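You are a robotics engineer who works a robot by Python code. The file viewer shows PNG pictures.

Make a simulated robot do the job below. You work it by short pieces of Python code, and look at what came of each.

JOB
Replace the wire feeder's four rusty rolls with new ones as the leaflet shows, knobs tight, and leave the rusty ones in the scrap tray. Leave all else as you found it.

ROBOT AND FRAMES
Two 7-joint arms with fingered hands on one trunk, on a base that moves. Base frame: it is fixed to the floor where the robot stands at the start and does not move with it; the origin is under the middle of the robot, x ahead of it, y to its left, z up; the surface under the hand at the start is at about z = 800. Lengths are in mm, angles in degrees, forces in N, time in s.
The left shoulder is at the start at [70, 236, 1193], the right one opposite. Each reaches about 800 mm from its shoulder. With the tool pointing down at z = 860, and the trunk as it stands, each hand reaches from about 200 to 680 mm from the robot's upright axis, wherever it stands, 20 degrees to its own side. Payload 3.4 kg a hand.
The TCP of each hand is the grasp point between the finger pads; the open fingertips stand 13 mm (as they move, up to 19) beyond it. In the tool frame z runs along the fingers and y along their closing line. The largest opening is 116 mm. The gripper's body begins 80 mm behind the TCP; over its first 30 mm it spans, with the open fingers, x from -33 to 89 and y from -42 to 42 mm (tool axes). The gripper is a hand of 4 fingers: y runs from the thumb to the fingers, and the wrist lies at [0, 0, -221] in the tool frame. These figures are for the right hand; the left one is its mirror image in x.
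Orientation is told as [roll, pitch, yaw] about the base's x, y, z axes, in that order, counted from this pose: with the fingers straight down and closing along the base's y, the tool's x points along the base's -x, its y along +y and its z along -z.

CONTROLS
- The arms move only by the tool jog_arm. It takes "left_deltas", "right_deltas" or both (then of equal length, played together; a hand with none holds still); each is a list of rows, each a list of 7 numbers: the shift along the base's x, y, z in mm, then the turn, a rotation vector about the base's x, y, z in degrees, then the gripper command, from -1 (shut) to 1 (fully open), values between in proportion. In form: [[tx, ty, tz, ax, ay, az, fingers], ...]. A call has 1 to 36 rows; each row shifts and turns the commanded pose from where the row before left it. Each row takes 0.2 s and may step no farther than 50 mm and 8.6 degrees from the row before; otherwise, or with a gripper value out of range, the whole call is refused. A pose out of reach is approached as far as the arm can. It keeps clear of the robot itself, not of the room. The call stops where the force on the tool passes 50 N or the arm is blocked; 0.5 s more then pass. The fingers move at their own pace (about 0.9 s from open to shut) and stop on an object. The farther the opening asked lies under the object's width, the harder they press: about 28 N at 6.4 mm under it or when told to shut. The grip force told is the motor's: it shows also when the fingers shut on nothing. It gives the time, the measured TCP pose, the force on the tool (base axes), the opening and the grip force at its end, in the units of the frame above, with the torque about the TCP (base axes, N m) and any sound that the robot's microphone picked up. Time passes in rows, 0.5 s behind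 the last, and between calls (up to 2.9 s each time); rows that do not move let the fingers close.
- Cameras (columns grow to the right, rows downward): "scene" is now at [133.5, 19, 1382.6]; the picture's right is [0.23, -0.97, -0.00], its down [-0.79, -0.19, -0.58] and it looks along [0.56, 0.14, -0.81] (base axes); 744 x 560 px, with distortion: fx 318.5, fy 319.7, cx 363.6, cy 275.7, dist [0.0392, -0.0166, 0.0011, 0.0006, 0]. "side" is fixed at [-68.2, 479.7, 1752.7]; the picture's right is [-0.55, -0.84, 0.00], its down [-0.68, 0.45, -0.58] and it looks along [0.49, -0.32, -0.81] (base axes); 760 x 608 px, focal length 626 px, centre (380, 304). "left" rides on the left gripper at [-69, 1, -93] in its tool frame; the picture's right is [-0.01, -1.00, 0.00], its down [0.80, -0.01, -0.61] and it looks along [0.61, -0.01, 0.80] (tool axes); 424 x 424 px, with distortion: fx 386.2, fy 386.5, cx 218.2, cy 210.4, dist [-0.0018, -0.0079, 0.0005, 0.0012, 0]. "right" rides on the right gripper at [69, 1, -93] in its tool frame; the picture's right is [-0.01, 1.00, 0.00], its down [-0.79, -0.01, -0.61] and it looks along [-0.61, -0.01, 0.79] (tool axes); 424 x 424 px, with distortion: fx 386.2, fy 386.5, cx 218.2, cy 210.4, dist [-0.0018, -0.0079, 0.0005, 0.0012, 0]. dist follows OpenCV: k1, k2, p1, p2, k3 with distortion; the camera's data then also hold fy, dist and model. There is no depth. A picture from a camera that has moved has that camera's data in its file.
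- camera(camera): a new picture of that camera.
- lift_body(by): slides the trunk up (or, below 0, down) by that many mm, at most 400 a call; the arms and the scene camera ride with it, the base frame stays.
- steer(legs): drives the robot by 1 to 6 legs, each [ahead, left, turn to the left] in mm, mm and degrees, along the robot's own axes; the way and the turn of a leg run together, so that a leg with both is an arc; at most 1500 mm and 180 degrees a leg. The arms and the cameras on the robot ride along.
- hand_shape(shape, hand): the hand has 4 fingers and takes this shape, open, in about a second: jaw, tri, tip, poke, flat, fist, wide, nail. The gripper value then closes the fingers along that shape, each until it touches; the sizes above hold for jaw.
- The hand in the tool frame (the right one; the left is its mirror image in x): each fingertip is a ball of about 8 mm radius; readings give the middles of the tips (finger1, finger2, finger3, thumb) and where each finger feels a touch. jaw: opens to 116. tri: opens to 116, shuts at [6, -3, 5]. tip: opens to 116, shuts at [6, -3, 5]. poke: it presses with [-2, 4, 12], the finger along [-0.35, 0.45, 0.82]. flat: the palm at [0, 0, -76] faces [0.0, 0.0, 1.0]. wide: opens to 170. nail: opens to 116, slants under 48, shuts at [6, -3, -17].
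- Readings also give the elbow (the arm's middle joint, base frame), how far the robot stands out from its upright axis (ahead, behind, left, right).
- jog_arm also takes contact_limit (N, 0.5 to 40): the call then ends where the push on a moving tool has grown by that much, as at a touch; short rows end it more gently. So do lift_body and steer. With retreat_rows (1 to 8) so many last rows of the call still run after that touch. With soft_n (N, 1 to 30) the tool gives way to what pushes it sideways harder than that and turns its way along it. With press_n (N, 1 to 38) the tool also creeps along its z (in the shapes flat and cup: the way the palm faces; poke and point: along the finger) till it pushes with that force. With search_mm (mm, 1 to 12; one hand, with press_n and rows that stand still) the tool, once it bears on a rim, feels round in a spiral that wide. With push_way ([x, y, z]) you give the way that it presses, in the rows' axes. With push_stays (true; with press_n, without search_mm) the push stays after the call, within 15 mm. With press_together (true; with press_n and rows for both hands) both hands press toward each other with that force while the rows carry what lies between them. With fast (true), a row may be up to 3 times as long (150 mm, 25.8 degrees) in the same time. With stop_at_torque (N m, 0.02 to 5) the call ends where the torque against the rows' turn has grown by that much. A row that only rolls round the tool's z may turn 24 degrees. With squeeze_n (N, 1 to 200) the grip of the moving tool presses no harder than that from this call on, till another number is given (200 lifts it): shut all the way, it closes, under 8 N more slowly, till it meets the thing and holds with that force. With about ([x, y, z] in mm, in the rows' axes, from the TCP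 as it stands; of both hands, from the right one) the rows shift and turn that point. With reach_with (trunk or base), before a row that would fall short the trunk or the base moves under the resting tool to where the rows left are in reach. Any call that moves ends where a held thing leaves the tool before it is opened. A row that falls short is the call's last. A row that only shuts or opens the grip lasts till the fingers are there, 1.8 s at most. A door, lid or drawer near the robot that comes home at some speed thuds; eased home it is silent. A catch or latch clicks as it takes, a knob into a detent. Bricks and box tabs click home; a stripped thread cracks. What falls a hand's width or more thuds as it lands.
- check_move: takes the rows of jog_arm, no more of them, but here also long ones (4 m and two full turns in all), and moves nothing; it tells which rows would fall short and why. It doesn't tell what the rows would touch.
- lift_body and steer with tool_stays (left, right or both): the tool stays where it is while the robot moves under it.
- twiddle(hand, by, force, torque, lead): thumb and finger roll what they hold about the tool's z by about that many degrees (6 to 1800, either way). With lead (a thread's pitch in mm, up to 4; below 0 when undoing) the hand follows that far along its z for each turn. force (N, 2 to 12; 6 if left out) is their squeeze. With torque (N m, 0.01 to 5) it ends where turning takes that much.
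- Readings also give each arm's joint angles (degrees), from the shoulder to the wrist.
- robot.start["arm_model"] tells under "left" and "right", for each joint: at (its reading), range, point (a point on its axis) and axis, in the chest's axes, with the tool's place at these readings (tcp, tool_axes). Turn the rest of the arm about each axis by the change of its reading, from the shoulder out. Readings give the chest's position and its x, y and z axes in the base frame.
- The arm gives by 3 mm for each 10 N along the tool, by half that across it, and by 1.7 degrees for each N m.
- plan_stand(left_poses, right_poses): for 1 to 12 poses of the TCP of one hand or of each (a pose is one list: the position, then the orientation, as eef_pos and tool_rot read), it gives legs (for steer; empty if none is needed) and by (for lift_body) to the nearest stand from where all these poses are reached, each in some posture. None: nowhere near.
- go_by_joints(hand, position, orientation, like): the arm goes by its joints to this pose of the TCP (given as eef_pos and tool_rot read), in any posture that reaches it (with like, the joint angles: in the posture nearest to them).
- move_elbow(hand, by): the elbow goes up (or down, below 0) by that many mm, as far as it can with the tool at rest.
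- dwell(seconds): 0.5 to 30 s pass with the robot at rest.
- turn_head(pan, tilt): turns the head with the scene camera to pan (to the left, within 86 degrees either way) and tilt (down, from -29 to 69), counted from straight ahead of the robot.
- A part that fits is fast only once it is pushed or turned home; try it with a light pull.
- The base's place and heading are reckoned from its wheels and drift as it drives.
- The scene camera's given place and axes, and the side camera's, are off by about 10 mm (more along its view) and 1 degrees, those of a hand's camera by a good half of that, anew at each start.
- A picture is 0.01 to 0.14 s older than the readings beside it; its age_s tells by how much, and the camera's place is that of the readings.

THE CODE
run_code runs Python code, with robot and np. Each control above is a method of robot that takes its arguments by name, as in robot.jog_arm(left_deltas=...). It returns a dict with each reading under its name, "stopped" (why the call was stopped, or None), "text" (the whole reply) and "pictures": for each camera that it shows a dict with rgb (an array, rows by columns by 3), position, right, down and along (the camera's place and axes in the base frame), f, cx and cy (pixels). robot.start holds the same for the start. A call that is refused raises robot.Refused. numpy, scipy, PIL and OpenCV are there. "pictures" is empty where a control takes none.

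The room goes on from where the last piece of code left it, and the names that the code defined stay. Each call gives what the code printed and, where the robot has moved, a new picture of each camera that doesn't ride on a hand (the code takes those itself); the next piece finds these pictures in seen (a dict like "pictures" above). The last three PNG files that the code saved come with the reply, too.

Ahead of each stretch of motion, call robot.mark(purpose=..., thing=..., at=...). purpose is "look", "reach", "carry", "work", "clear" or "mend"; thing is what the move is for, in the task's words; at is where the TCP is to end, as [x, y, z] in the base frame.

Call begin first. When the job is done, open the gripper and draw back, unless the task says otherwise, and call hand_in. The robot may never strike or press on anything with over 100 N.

Request:
begin()

```text
The code runs in /workdir/runs/start0.
clock: 0.0
left_eef_pos: [485.1, 231.3, 1110.3]
left_tool_rot: [0.0, 0.1, 0.0]
left_force: [0.8, -0.8, -0.2]
left_torque: [-0.01, -0.01, -0.01]
left_opening: 116.0
left_gripper_force: 0.1
left_shape: jaw
left_fingertips: [[-19.0, 66.4, 5.0], [19.0, 65.2, 5.5], [18.9, -65.4, 4.9], [-18.9, -66.4, 6.0]]
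left_joint angles: [95.5, 48.1, -72.7, 94.4, -84.4, 110.9, -42.1]
left_elbow: [270.7, 419.8, 1222.2]
right_eef_pos: [515.6, -241.9, 1120.0]
right_tool_rot: [0.1, 0.1, 0.0]
right_force: [0.2, 0.6, -0.9]
right_torque: [-0.01, 0.01, 0.0]
right_opening: 116.0
right_gripper_force: 0.1
right_shape: jaw
right_fingertips: [[18.9, 65.7, 4.6], [-18.6, 65.7, 4.6], [-18.4, -66.0, 5.4], [19.6, -66.5, 4.9]]
right_joint angles: [101.0, 44.8, -78.9, 84.4, -83.8, 109.3, 131.4]
right_elbow: [278.4, -409.1, 1239.2]
trunk travel left (down, up): [-700.0, 240.0]
robot x, y, heading: [0.1, 0.2, 0.0]
stands out: [581.0, 263.0, 494.0, 479.0]
chest position: [4.1, 0.6, 1193.5]
chest axes: [[1.0, 0.0, -0.0031], [0.0, 1.0, 0.0], [0.0031, 0.0, 1.0]]
head pan, tilt: [13.4, 54.4]
at 0 s; pictures: scene, side
```

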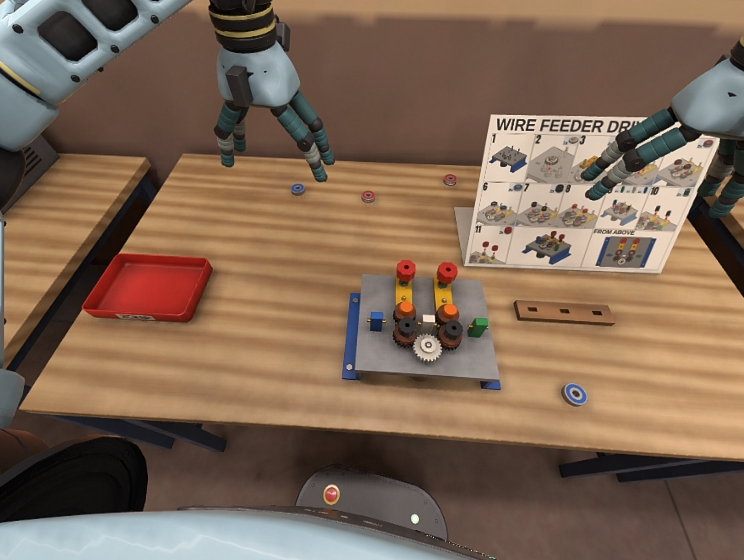

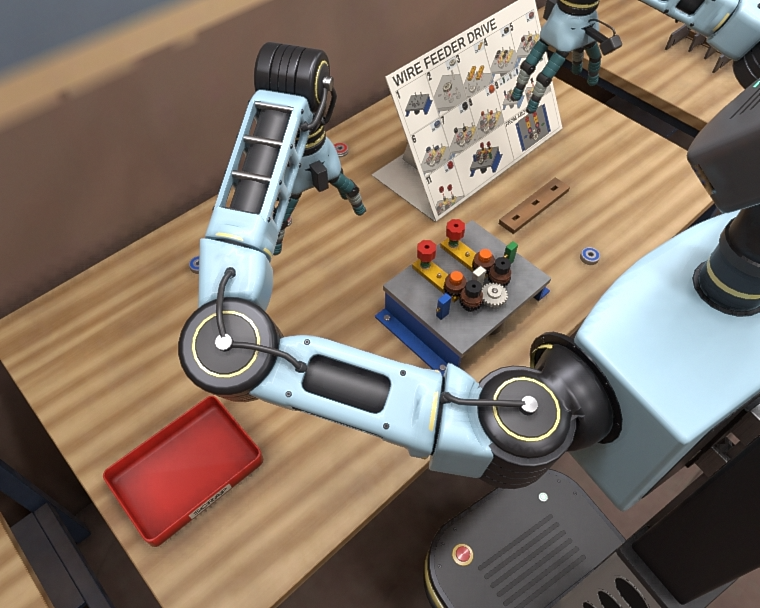

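```python
from PIL import Image
import cv2, json
print(robot.start.keys())
print(robot.start['arm_model'])
P0=robot.start['pictures']
for k,v in P0.items(): print(k,{a:b for a,b in v.items() if a!='rgb'})
def save(img,name,s=1,box=None):
    im=Image.fromarray(img)
    if box: im=im.crop(box)
    if s!=1: im=im.resize((int(im.width*s),int(im.height*s)),Image.LANCZOS)
    im.save(name)
L=robot.camera(camera='left'); R=robot.camera(camera='right')
print(L['text'])
save(np.hstack([L['pictures']['left']['rgb'],R['pictures']['right']['rgb']]),'a.png',2)
save(P0['scene']['rgb'],'b.png',5,(450,100,730,290))
save(P0['scene']['rgb'],'c.png',6,(330,245,520,400))
```

```text
dict_keys(['stopped', 'text', 'clock', 'left_eef_pos', 'left_tool_rot', 'left_force', 'left_torque', 'left_opening', 'left_gripper_force', 'left_shape', 'left_fingertips', 'left_joint angles', 'left_elbow', 'right_eef_pos', 'right_tool_rot', 'right_force', 'right_torque', 'right_opening', 'right_gripper_force', 'right_shape', 'right_fingertips', 'right_joint angles', 'right_elbow', 'trunk travel left (down, up)', 'robot x, y, heading', 'stands out', 'chest position', 'chest axes', 'head pan, tilt', 'pictures', 'arm_model'])
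{'left': {'at': [95.54, 48.1, -72.71, 94.42, -84.41, 110.91, -42.06], 'range': [[-66.0, 170.0], [-23.0, 147.0], [-147.0, 147.0], [2.0, 144.0], [-164.0, 164.0], [-115.0, 115.0], [-172.0, 172.0]], 'point': [[66.3, 169.2, 0.3], [66.3, 236.1, 0.3], [120.8, 297.1, 5.8], [267.5, 421.4, 29.0], [348.6, 373.9, 66.7], [477.5, 230.9, 141.1], [477.7, 230.9, 86.1]], 'axis': [[0.0, -1.0, 0.0], [-0.0996, 0.0, 0.995], [-0.6645, -0.7443, -0.0665], [0.3152, -0.1984, -0.9281], [-0.6243, 0.6931, -0.3602], [0.7421, 0.6703, 0.0036], [-0.0051, 0.0002, 1.0]], 'slides': [False, False, False, False, False, False, False], 'tcp': [478.6, 230.8, -80.4], 'tool_axes': [[-1.0, -0.0005, -0.0051], [-0.0005, 1.0, -0.0002], [0.0051, -0.0002, -1.0]]}, 'right': {'at': [101.03, 44.79, -78.95, 84.43, -83.75, 109.3, 131.45], 'range': [[-66.0, 170.0], [-23.0, 147.0], [-147.0, 147.0], [2.0, 144.0], [-164.0, 164.0], [-115.0, 115.0], [-172.0, 172.0]], 'point': [[66.3, -169.2, 0.3], [66.3, -236.1, 0.3], [123.4, -293.9, 11.6], [275.1, -408.8, 47.3], [361.7, -370.2, 82.8], [507.3, -241.3, 151.8], [507.6, -241.3, 96.8]], 'axis': [[0.0, -1.0, 0.0], [0.1944, 0.0, -0.9809], [0.6961, -0.7046, 0.1379], [-0.3232, -0.136, 0.9365], [0.7056, 0.6248, 0.3343], [-0.662, 0.7495, -0.0034], [0.0053, 0.0002, -1.0]], 'slides': [False, False, False, False, False, False, False], 'tcp': [508.5, -241.2, -69.7], 'tool_axes': [[-1.0, -0.0001, -0.0053], [-0.0001, 1.0, 0.0002], [0.0053, 0.0002, -1.0]]}}
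scene {'position': array([ 133.5,   19. , 1382.6]), 'right': array([ 2.324e-01, -9.726e-01, -7.000e-04]), 'down': array([-0.7926, -0.1889, -0.5797]), 'along': array([ 0.5637,  0.1353, -0.8148]), 'f': 318.5, 'cx': 363.6, 'cy': 275.7, 'fy': 319.7, 'dist': array([ 0.0392, -0.0166,  0.0011,  0.0006,  0.    ]), 'model': 'radial', 'age_s': 0.055}
right {'position': array([ 445.5, -241.2, 1214.4]), 'right': array([ 9.6e-03,  1.0e+00, -5.0e-04]), 'down': array([ 0.7963, -0.0073,  0.6049]), 'along': array([ 0.6048, -0.0061, -0.7963]), 'f': 386.2, 'cx': 218.2, 'cy': 210.4, 'fy': 386.5, 'dist': array([-0.0018, -0.0079,  0.0005,  0.0012,  0.    ]), 'model': 'radial', 'age_s': 0.052}
left {'position': array([ 554.7,  233.4, 1203.6]), 'right': array([ 0.0091, -1.    ,  0.0015]), 'down': array([-0.7942, -0.0064,  0.6075]), 'along': array([-0.6075, -0.0067, -0.7943]), 'f': 386.2, 'cx': 218.2, 'cy': 210.4, 'fy': 386.5, 'dist': array([-0.0018, -0.0079,  0.0005,  0.0012,  0.    ]), 'model': 'radial', 'age_s': 0.031}
side {'position': array([ -68.2,  479.7, 1752.7]), 'right': array([-0.5489, -0.8359,  0.    ]), 'down': array([-0.6796,  0.4462, -0.5822]), 'along': array([ 0.4867, -0.3196, -0.813 ]), 'f': 626.3, 'cx': 380.0, 'cy': 304.0, 'age_s': 0.036}
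taken
at 0 s; pictures: a.png, b.png, c.png
```

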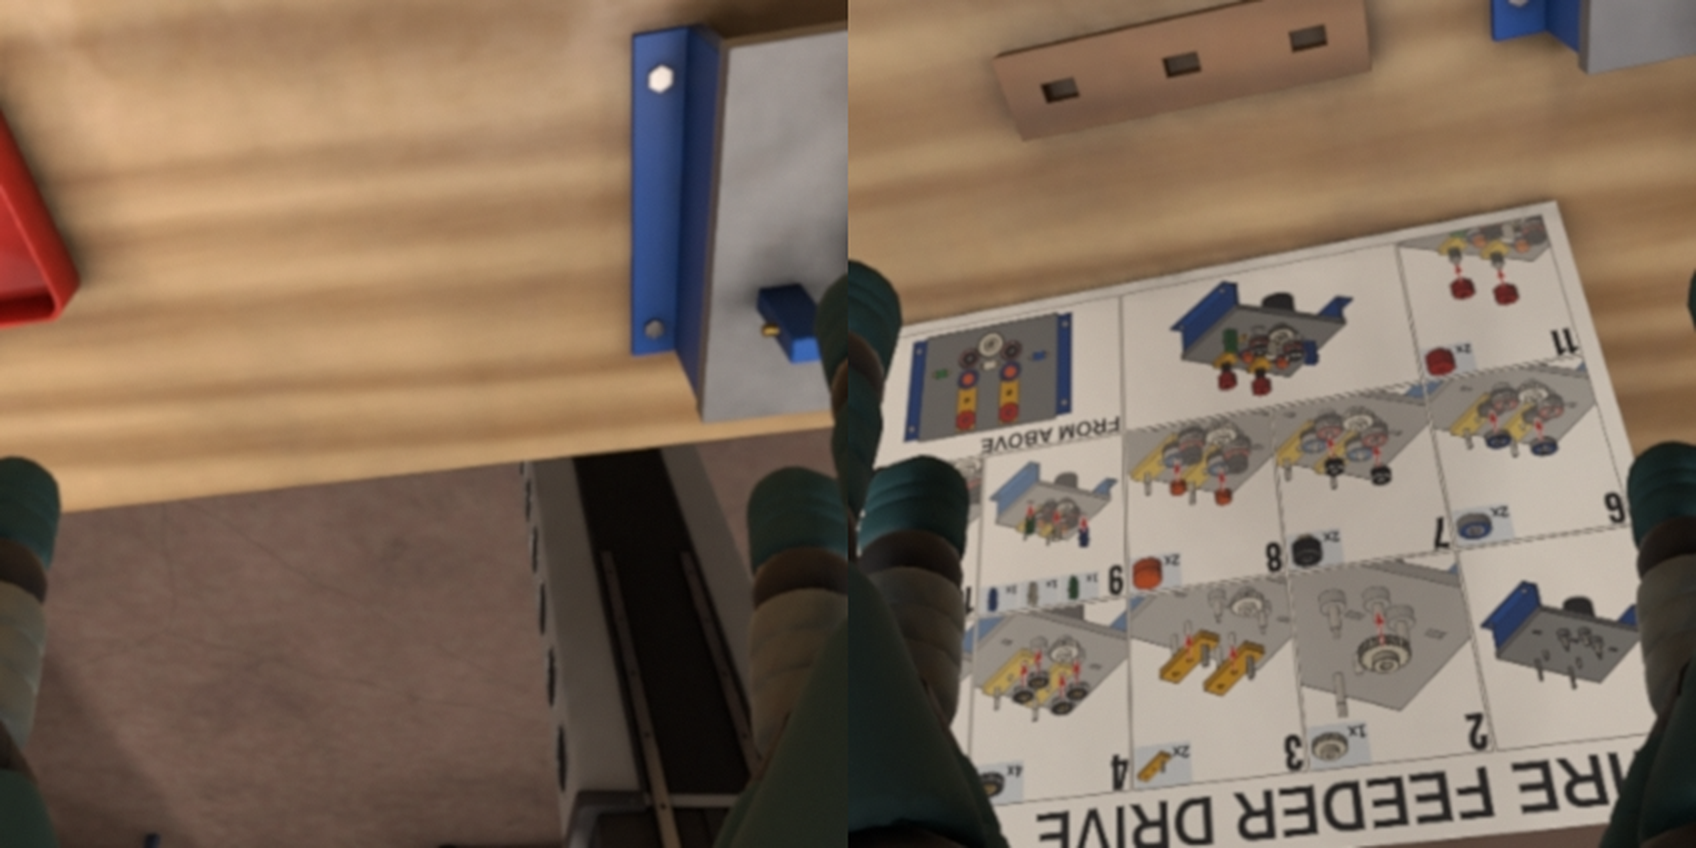

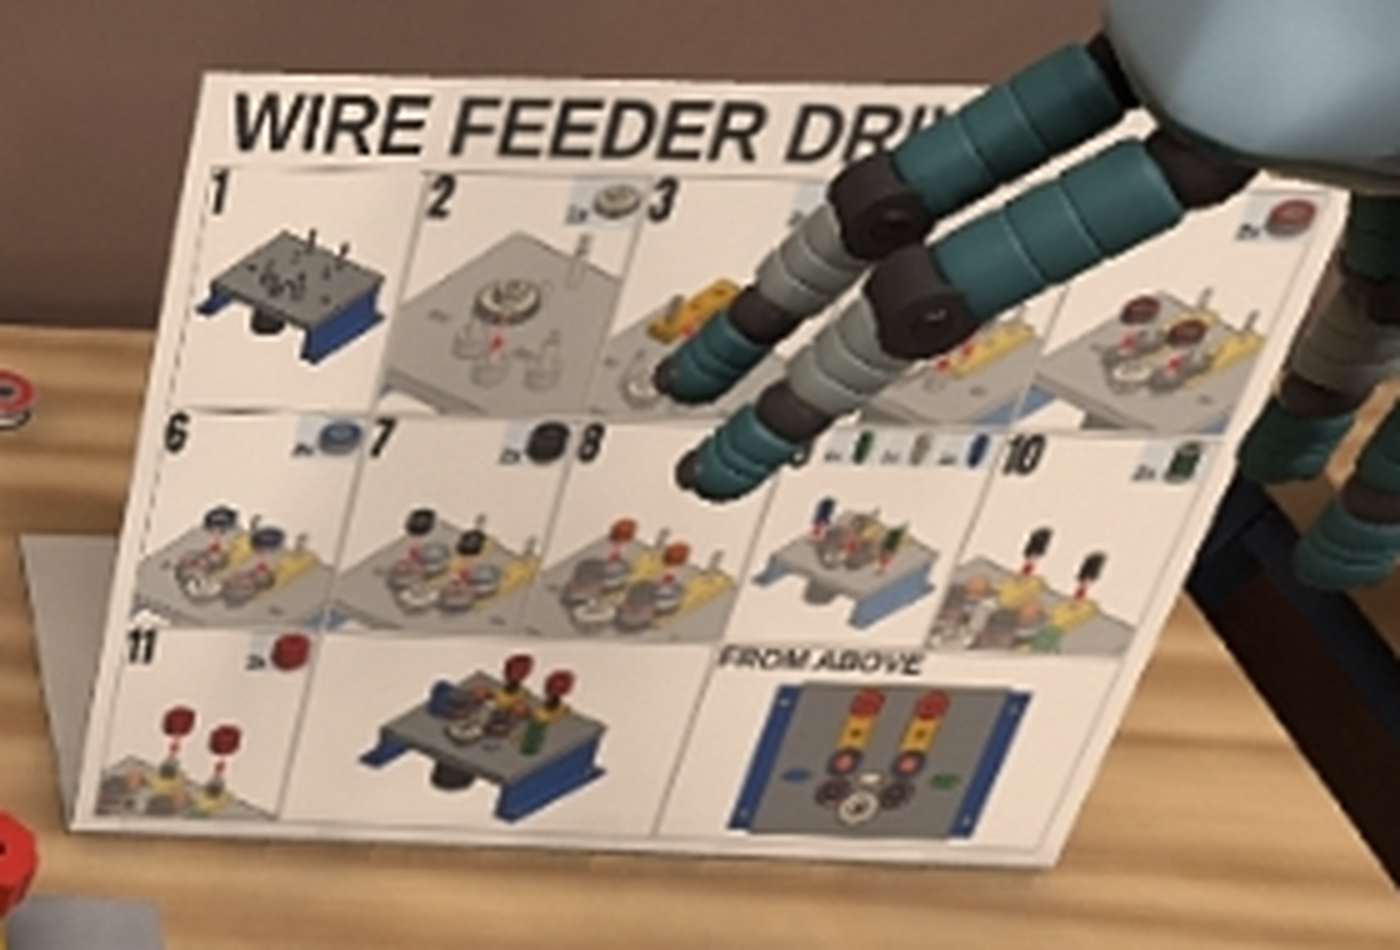

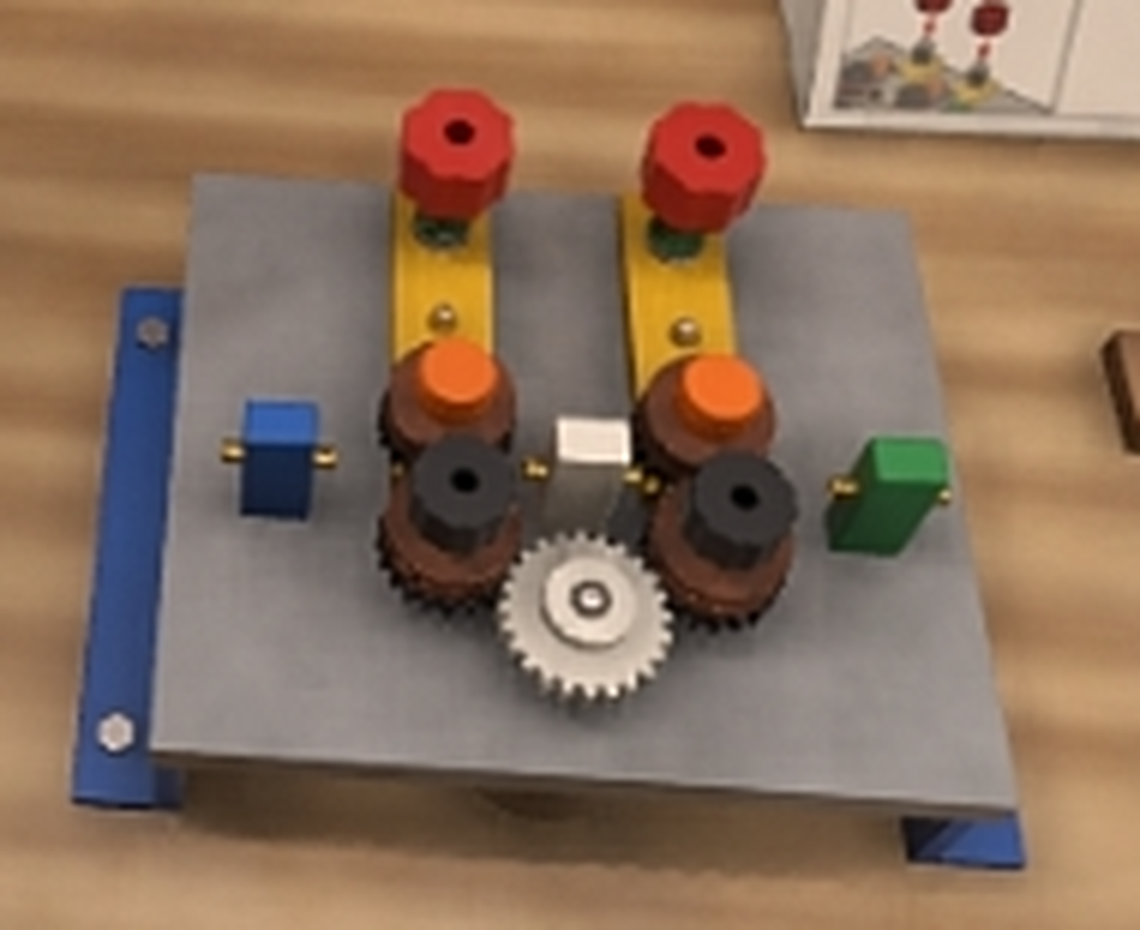

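```python
r=R['pictures']['right']['rgb']
save(np.ascontiguousarray(r[::-1,::-1]),'a.png',4,(0,0,424,330))
save(P0['side']['rgb'],'b.png',6,(370,0,590,230))
s=P0['scene']['rgb']
ims=[cv2.resize(s[y-18:y+18,x-18:x+18],None,fx=10,fy=10,interpolation=cv2.INTER_CUBIC) for x,y in [(297,189),(368,196),(450,180),(574,394)]]
s=P0['side']['rgb']
ims2=[cv2.resize(s[y-18:y+18,x-18:x+18],None,fx=10,fy=10,interpolation=cv2.INTER_CUBIC) for x,y in [(197,264),(290,222),(340,149),(590,256)]]
save(np.vstack([np.hstack(ims),np.hstack(ims2)]),'c.png')
```

```text
at 0 s; pictures: a.png, b.png, c.png
```

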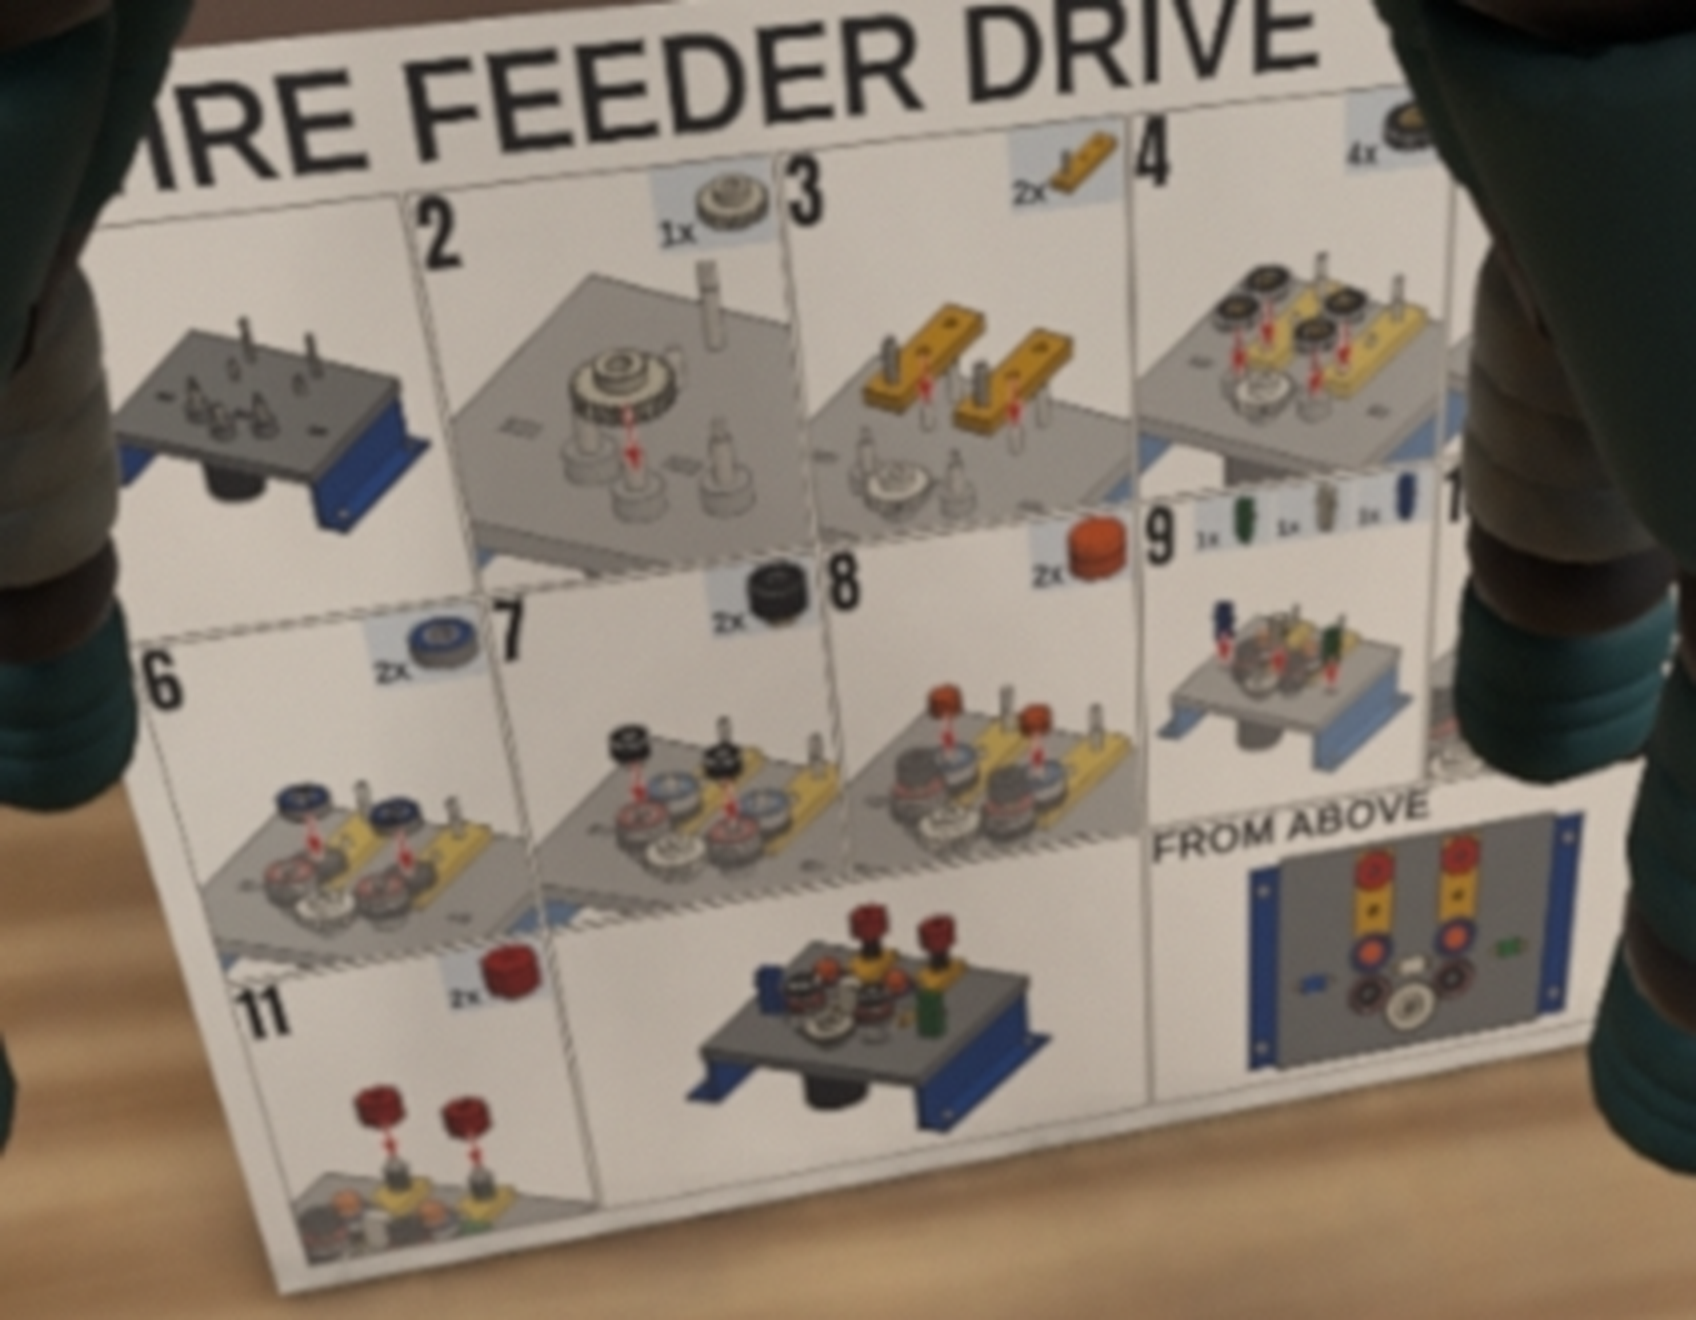

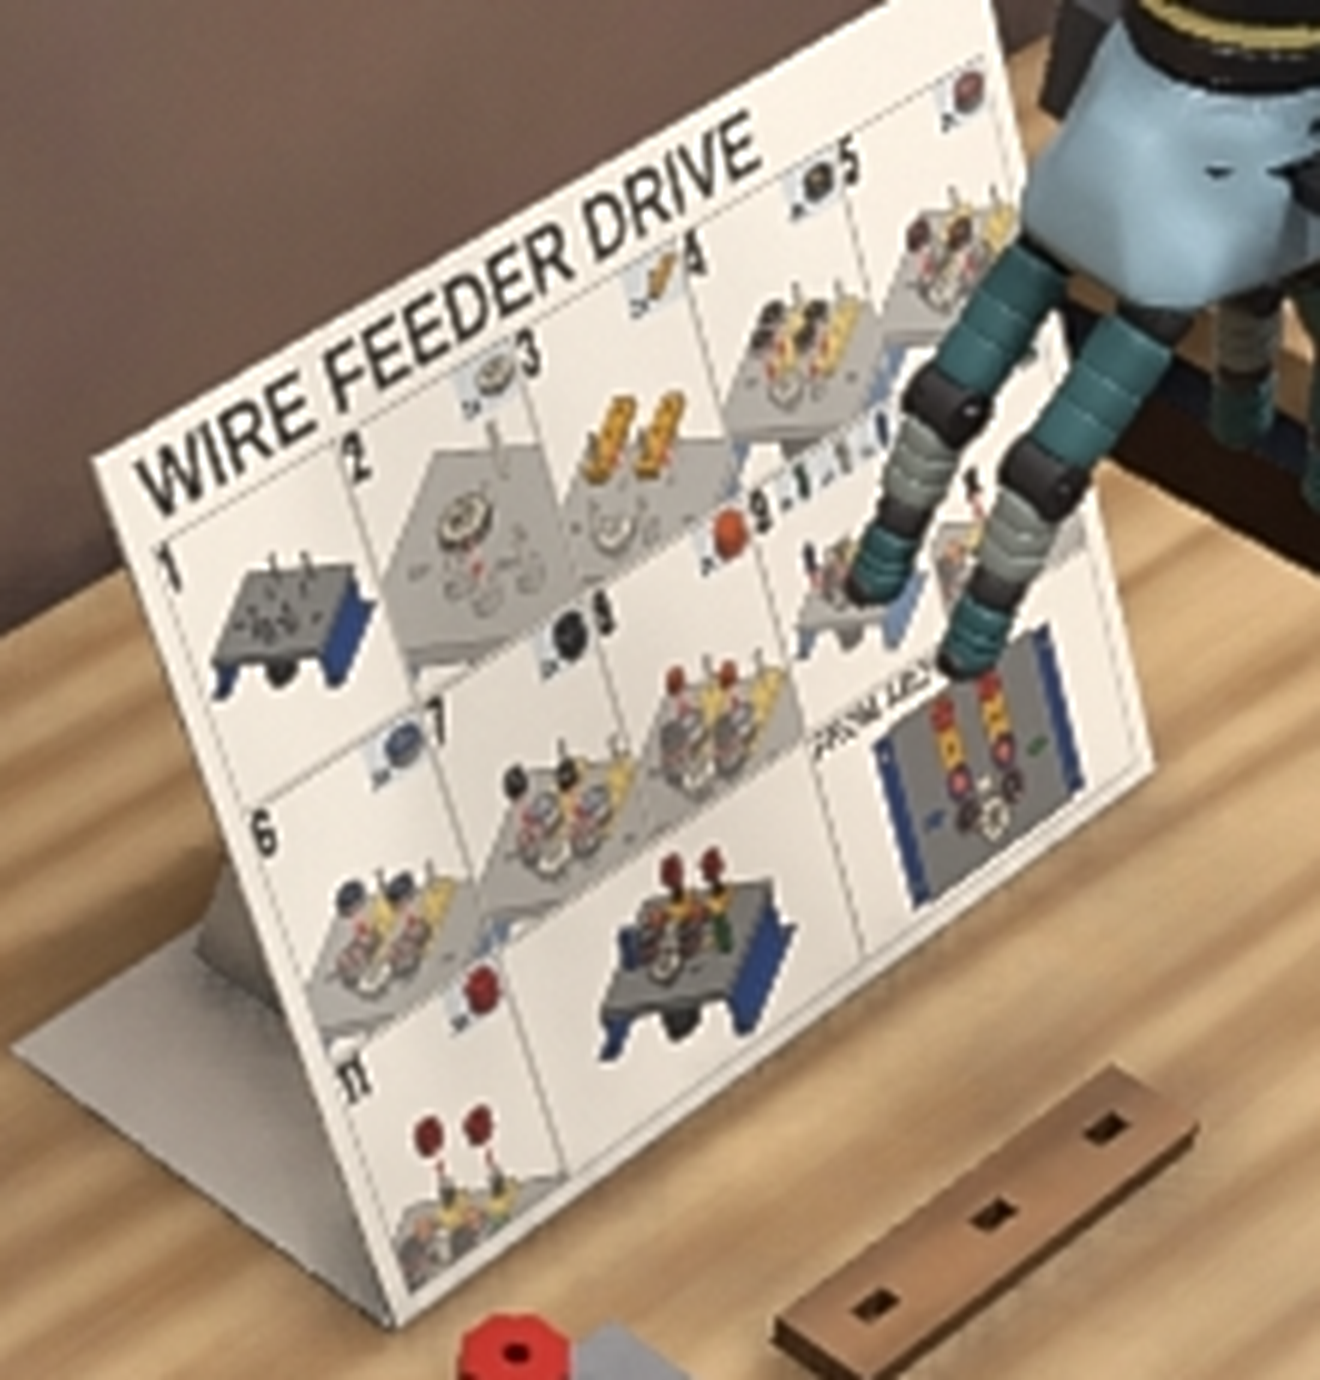

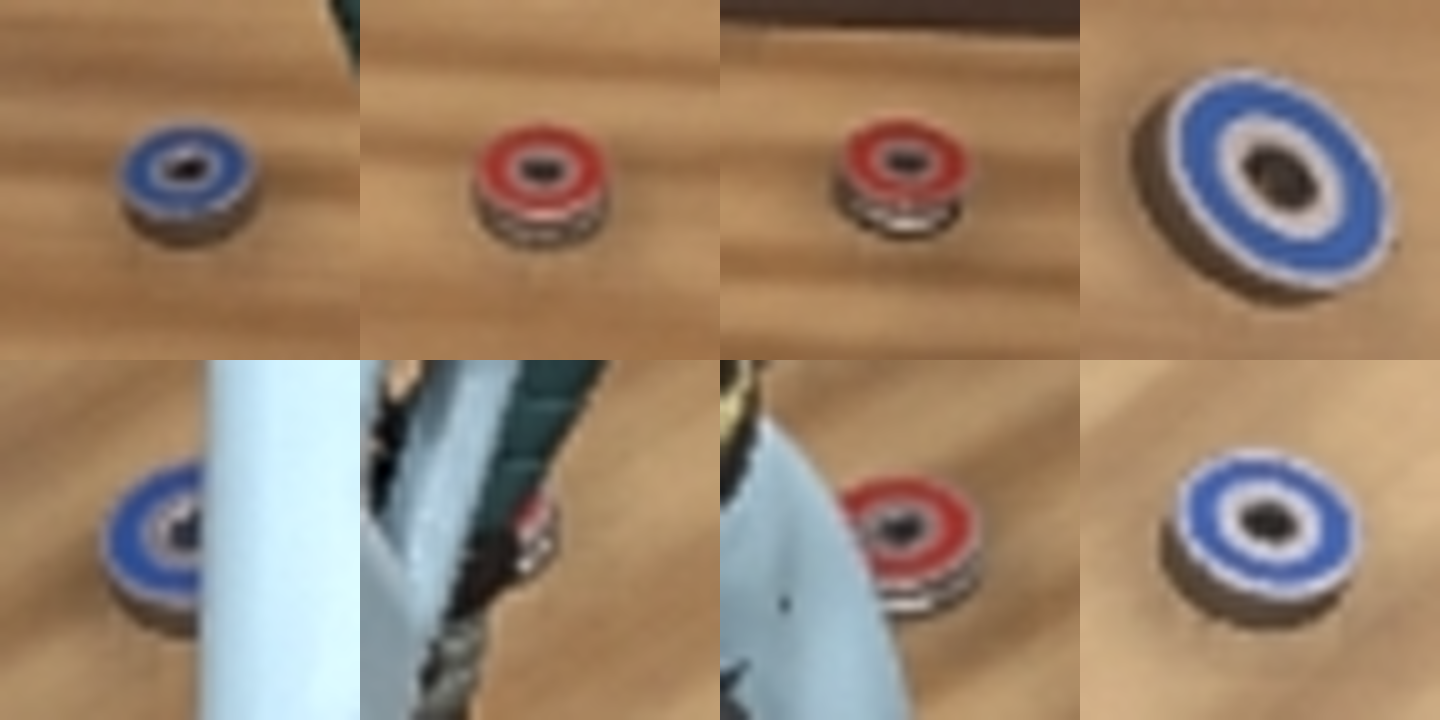

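```python
def K_(c): return np.array([[c['f'],0,c['cx']],[0,c.get('fy',c['f']),c['cy']],[0,0,1.]])
def D_(c): return np.array(c.get('dist',np.zeros(5)),float)
def Rm(c):
    M=np.array([c['right'],c['down'],c['along']],float)
    u,s,vt=np.linalg.svd(M); return u@vt
def ray(c,px):
    n=cv2.undistortPoints(np.array([[px]],float),K_(c),D_(c))[0,0]
    d=Rm(c).T@np.array([n[0],n[1],1.]); return np.array(c['position'],float),d/np.linalg.norm(d)
def onz(c,px,z):
    o,d=ray(c,px); return o+d*(z-o[2])/d[2]
def proj(c,P):
    P=np.atleast_2d(np.array(P,float))
    q=(P-c['position'])@Rm(c).T
    return cv2.projectPoints(q,np.zeros(3),np.zeros(3),K_(c),D_(c))[0][:,0]
def tri(*obs):
    A=np.zeros((3,3));b=np.zeros(3);rs=[]
    for c,px in obs:
        o,d=ray(c,px);M=np.eye(3)-np.outer(d,d);A+=M;b+=M@o;rs.append((o,M))
    p=np.linalg.solve(A,b)
    return p,[round(float(np.linalg.norm(M@(p-o))),1) for o,M in rs]
np.set_printoptions(precision=1,suppress=True,linewidth=150)
def zoom(img,box,s,name=None,grid=10):
    x0,y0,x1,y1=box
    im=cv2.resize(np.ascontiguousarray(img[y0:y1,x0:x1]),None,fx=s,fy=s,interpolation=cv2.INTER_CUBIC)
    if grid:
        for x in range((x0//grid+1)*grid,x1,grid):
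            X=int((x-x0+.5)*s); cv2.line(im,(X,0),(X,8),(255,255,0),1); cv2.putText(im,str(x),(X-12,20),0,0.4,(255,255,0),1)
        for y in range((y0//grid+1)*grid,y1,grid):
            Y=int((y-y0+.5)*s); cv2.line(im,(0,Y),(8,Y),(255,255,0),1); cv2.putText(im,str(y),(10,Y+4),0,0.4,(255,255,0),1)
    if name: Image.fromarray(im).save(name)
    return im
zoom(P0['scene']['rgb'],(335,250,510,395),8,'a.png')
zoom(P0['side']['rgb'],(370,210,560,380),8,'b.png');
```

```text
at 0 s; pictures: a.png, b.png
```

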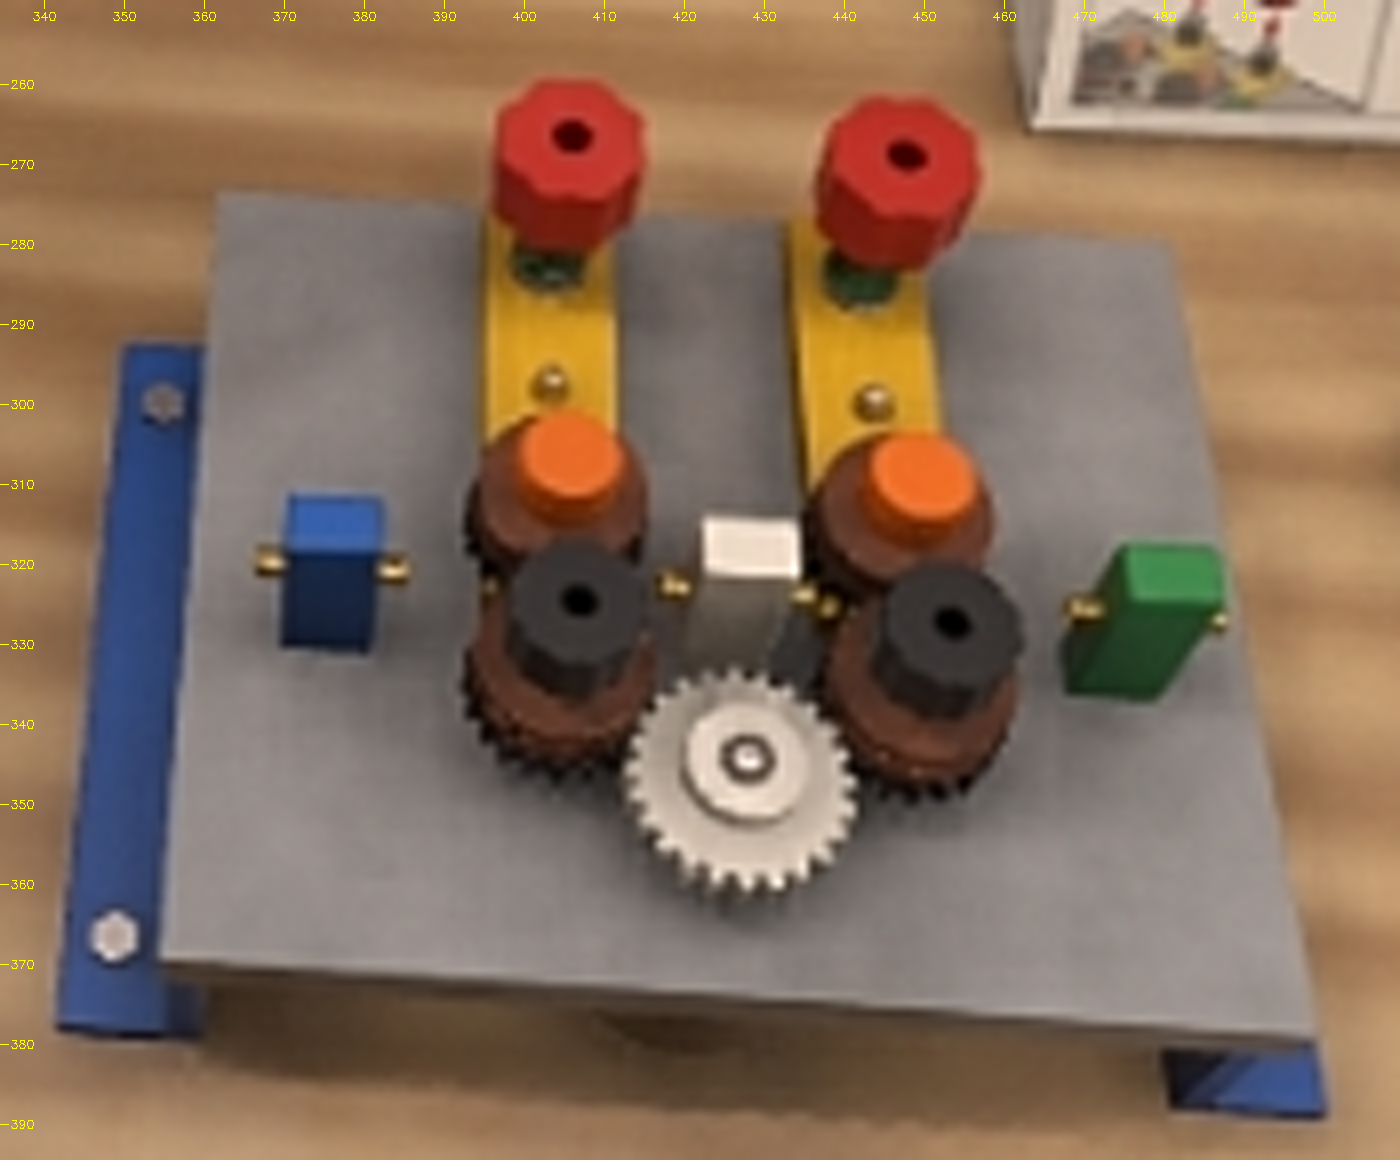

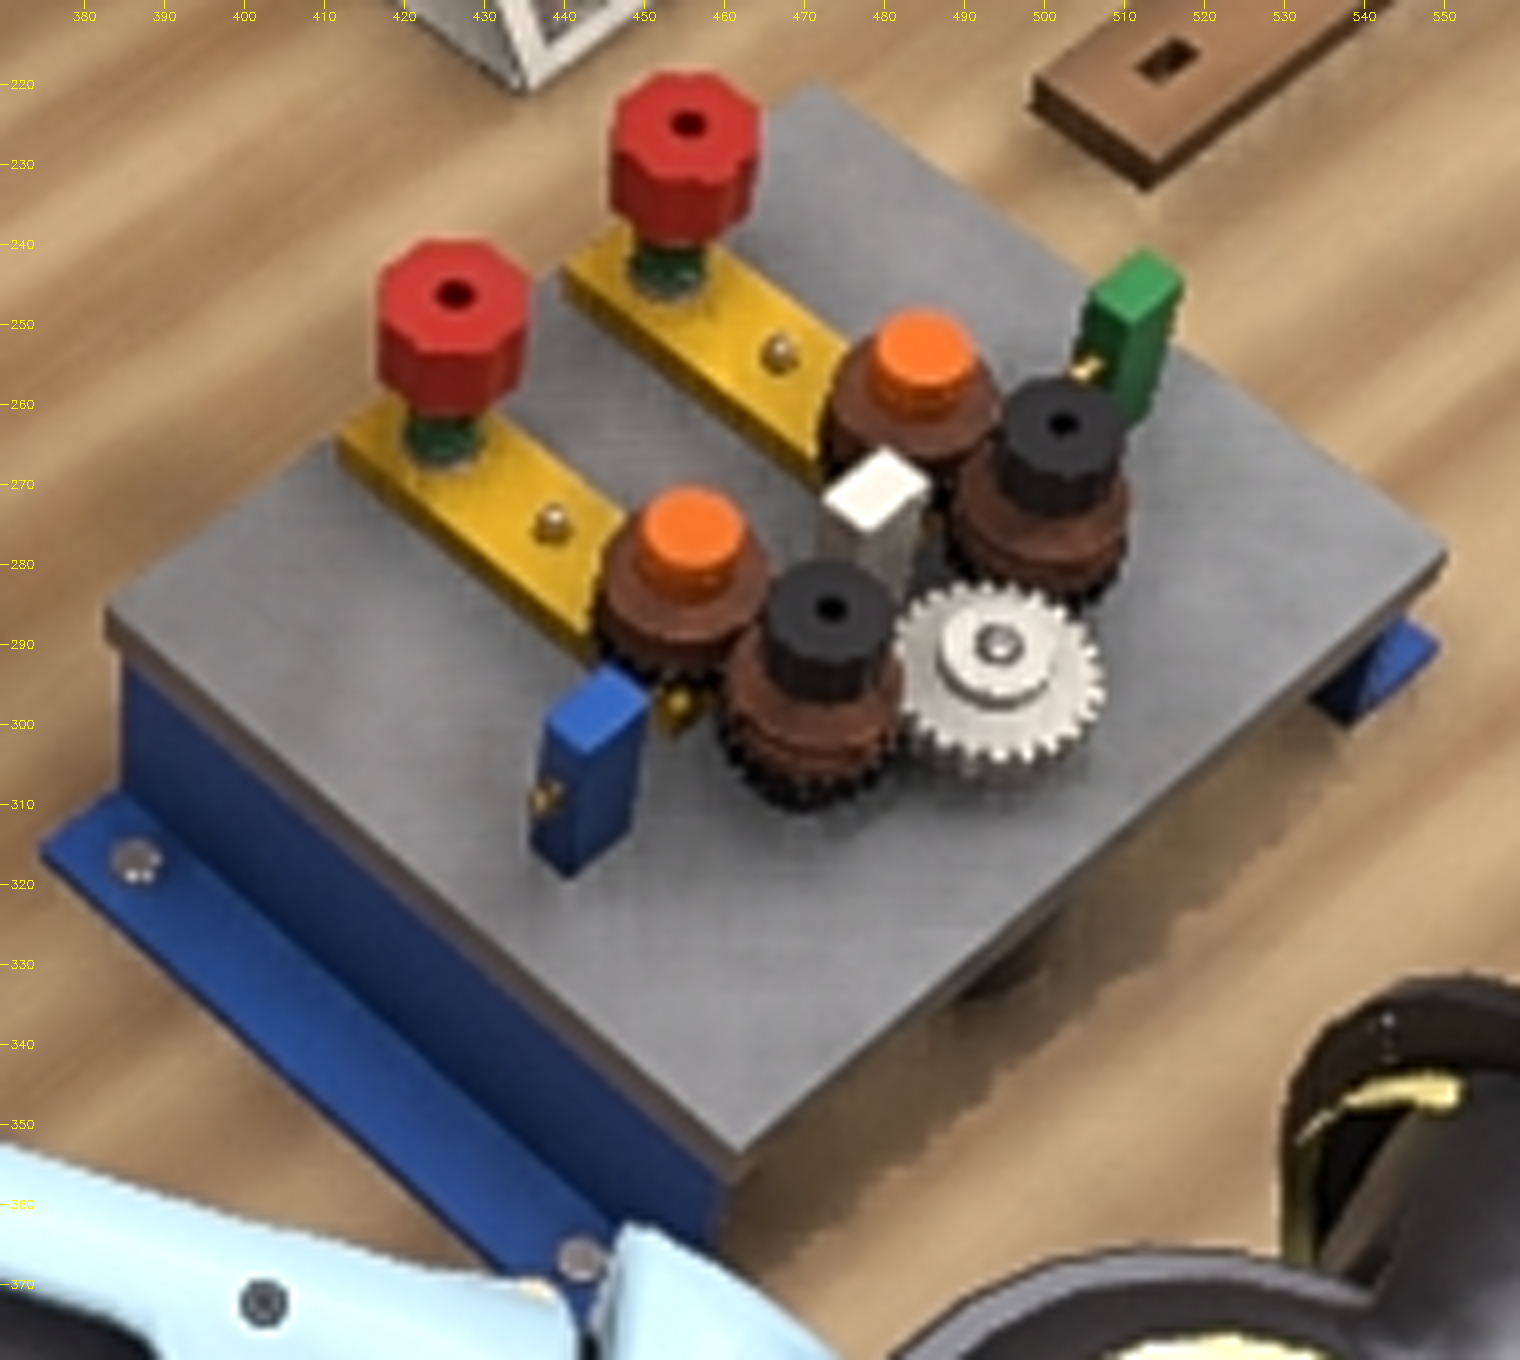

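```python
S=P0['scene'];SD=P0['side']
def zp(p,box,s): return (box[0]+p[0]/s-.5, box[1]+p[1]/s-.5)
bs=(335,250);bd=(370,210)
pts={'redL':((572,135),(455,294)),'redR':((907,155),(688,124)),
'orL':((571,455),(694,526)),'orR':((924,476),(924,350)),
'bkL':((579,600),(830,608)),'bkR':((952,622),(1063,424)),
'gear':((748,758),(998,645)),'pinL':((551,383),(553,522)),'pinR':((874,402),(780,352)),
'white':((751,546),(876,489)),'blue':((335,522),(596,708)),'green':((1174,572),(1137,286)),
'cFL':((219,192),(106,608)),'cFR':((1170,244),(812,83)),'cNL':((160,958),(740,1150)),'cNR':((1314,1036),(1447,550)),
'boltFL':((163,402),(136,862)),'boltNL':((114,936),(580,1259)),'footFL':((124,345),(40,850)),'footNR':((1326,1114),(1438,648)),
'bluebaseNL':((281,647),(568,878)),'leaf':((1034,128),(527,93))}
G={}
for k,(a,b) in pts.items():
    G[k],e=tri((S,zp(a,bs,8)),(SD,zp(b,bd,8)));print(k,G[k],e)
for k,a,b in [('blueFar',(296.3,187.4),(197.5,263)),('redFar2',(450.2,177.7),(339.7,147.2)),('blueNear',(575.4,393.2),(590.3,253.8))]:
    G[k],e=tri((S,a),(SD,b));print(k,G[k],e)
print(onz(S,(367.7,194.6),810))
for p in [(120,254),(211,258),(190,317),(83,310)]: print('tray',onz(S,p,830))
for p in [(215,397),(261,455),(152,541),(104,473)]: print('tray',onz(SD,p,830))
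for p in [(20,409),(183,153),(744,457),(690,165)]: print('table',onz(S,p,800))
for p in [(515,300),(610,306),(616,324),(518,318)]: print('rack',onz(S,p,810))
print(tri((S,(490.5,114)),(SD,(385.5,76))))
print(tri((S,(661,273)),(SD,(562,128))))
```

```text
redL [478.7  25.4 936.6] [0.1, 0.1]
redR [490.3 -46.2 936.7] [0.1, 0.1]
orL [408.3  12.8 921.7] [0.2, 0.2]
orR [420.  -58.5 921.7] [0.2, 0.2]
bkL [371.9   6.3 928.7] [0.0, 0.0]
bkR [383.1 -64.8 930.1] [0.4, 0.4]
gear [359.  -32.6 902.3] [0.3, 0.3]
pinL [444.9  19.7 889.2] [0.1, 0.1]
pinR [455.8 -51.4 890.3] [0.3, 0.3]
white [395.7 -25.9 921.4] [0.2, 0.2]
blue [382.8  57.3 919.4] [0.1, 0.1]
green [ 408.4 -108.1  923.1] [0.5, 0.5]
cFL [489.3 108.  873.8] [0.4, 0.4]
cFR [ 526.6 -118.3  875.7] [0.1, 0.1]
cNL [303.   75.2 870.8] [0.1, 0.1]
cNR [ 340.4 -150.8  872.8] [1.1, 1.1]
boltFL [463.  116.9 813.7] [0.3, 0.3]
boltNL [325.5  93.2 810.7] [0.1, 0.1]
footFL [479.9 132.  810. ] [0.3, 0.3]
footNR [ 349.  -174.1  810. ] [1.3, 1.3]
bluebaseNL [374.5  66.1 874.3] [0.2, 0.2]
leaf [605.3 -97.4 814.4] [0.2, 0.2]
blueFar [759.7 353.7 823.7] [0.5, 0.5]
redFar2 [888.9 -42.2 828.6] [1.1, 1.1]
blueNear [ 365.  -289.2  826.4] [1.7, 1.7]
[791.3 165.3 810. ]
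tray [448.7 646.7 830. ]
tray [484.4 448.7 830. ]
tray [343.2 414.7 830. ]
tray [310.4 623.3 830. ]
tray [475.9 445.7 830. ]
tray [345.2 428.2 830. ]
tray [315.2 616.8 830. ]
tray [450.3 640.6 830. ]
table [131.4 621.4 800. ]
table [853.1 755.7 800. ]
table [ 336.8 -547.6  800. ]
table [1136.6 -709.6  800. ]
rack [ 542.7 -205.8  810. ]
rack [ 573. -390.  810.]
rack [ 532.2 -393.1  810. ]
rack [ 500.8 -210.   810. ]
(array([ 754. ,  -71.7, 1073.8]), [1.2, 1.2])
(array([ 657.2, -483.3,  842.2]), [1.1, 1.1])
at 0 s; pictures: none, as the robot has not moved
```

```python
zoom(SD['rgb'],(400,180,760,608),3,'a.png',grid=20)
print('estop',tri((S,(331.5,493)),(SD,(462.5,553))))
print('led',tri((S,(415,518)),(SD,(543,497))))
for z in (200,250,300,350): print(z,onz(SD,(620,545),z),onz(SD,(680,608),z))
for z in (900,950,1000,1050): print(z,onz(SD,(620,507),z))
for p in [[760,354,815],[791,165,815],[900,-42,815]]:
    print(p,robot.plan_stand(left_poses=[p+[0,0,0]])['text'])
print(robot.plan_stand(left_poses=[[760,354,815,0,0,0],[791,165,815,0,0,0],[900,-42,815,0,0,0],[372,6,905,0,0,10],[383,-65,905,0,0,10],[400,500,850,0,0,10]])['text'])
```

```text
estop (array([141.3, 117.7, 250.5]), [2.3, 2.3])
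led (array([ 140.4, -128.6,  237.9]), [3.9, 3.9])
200 [ -46.  -221.3  200. ] [-218.6 -233.7  200. ]
250 [ -46.7 -198.7  250. ] [-213.7 -210.7  250. ]
300 [ -47.4 -176.2  300. ] [-208.9 -187.8  300. ]
350 [ -48.1 -153.6  350. ] [-204.  -164.8  350. ]
900 [-20.5  58.1 900. ]
950 [-23.3  82.8 950. ]
1000 [ -26.1  107.5 1000. ]
1050 [ -28.9  132.3 1050. ]
[760, 354, 815] legs: [[225.0, 0.0, 0.0], [0.0, 0.0, -15.0]]
by: 0.0
[791, 165, 815] legs: [[225.0, -75.0, 0.0], [0.0, 0.0, -15.0]]
by: 0.0
[900, -42, 815] legs: [[225.0, -225.0, 0.0], [0.0, 0.0, -30.0]]
by: -100.0
legs: None
by: None
at 0 s; pictures: scene, side, a.png
```

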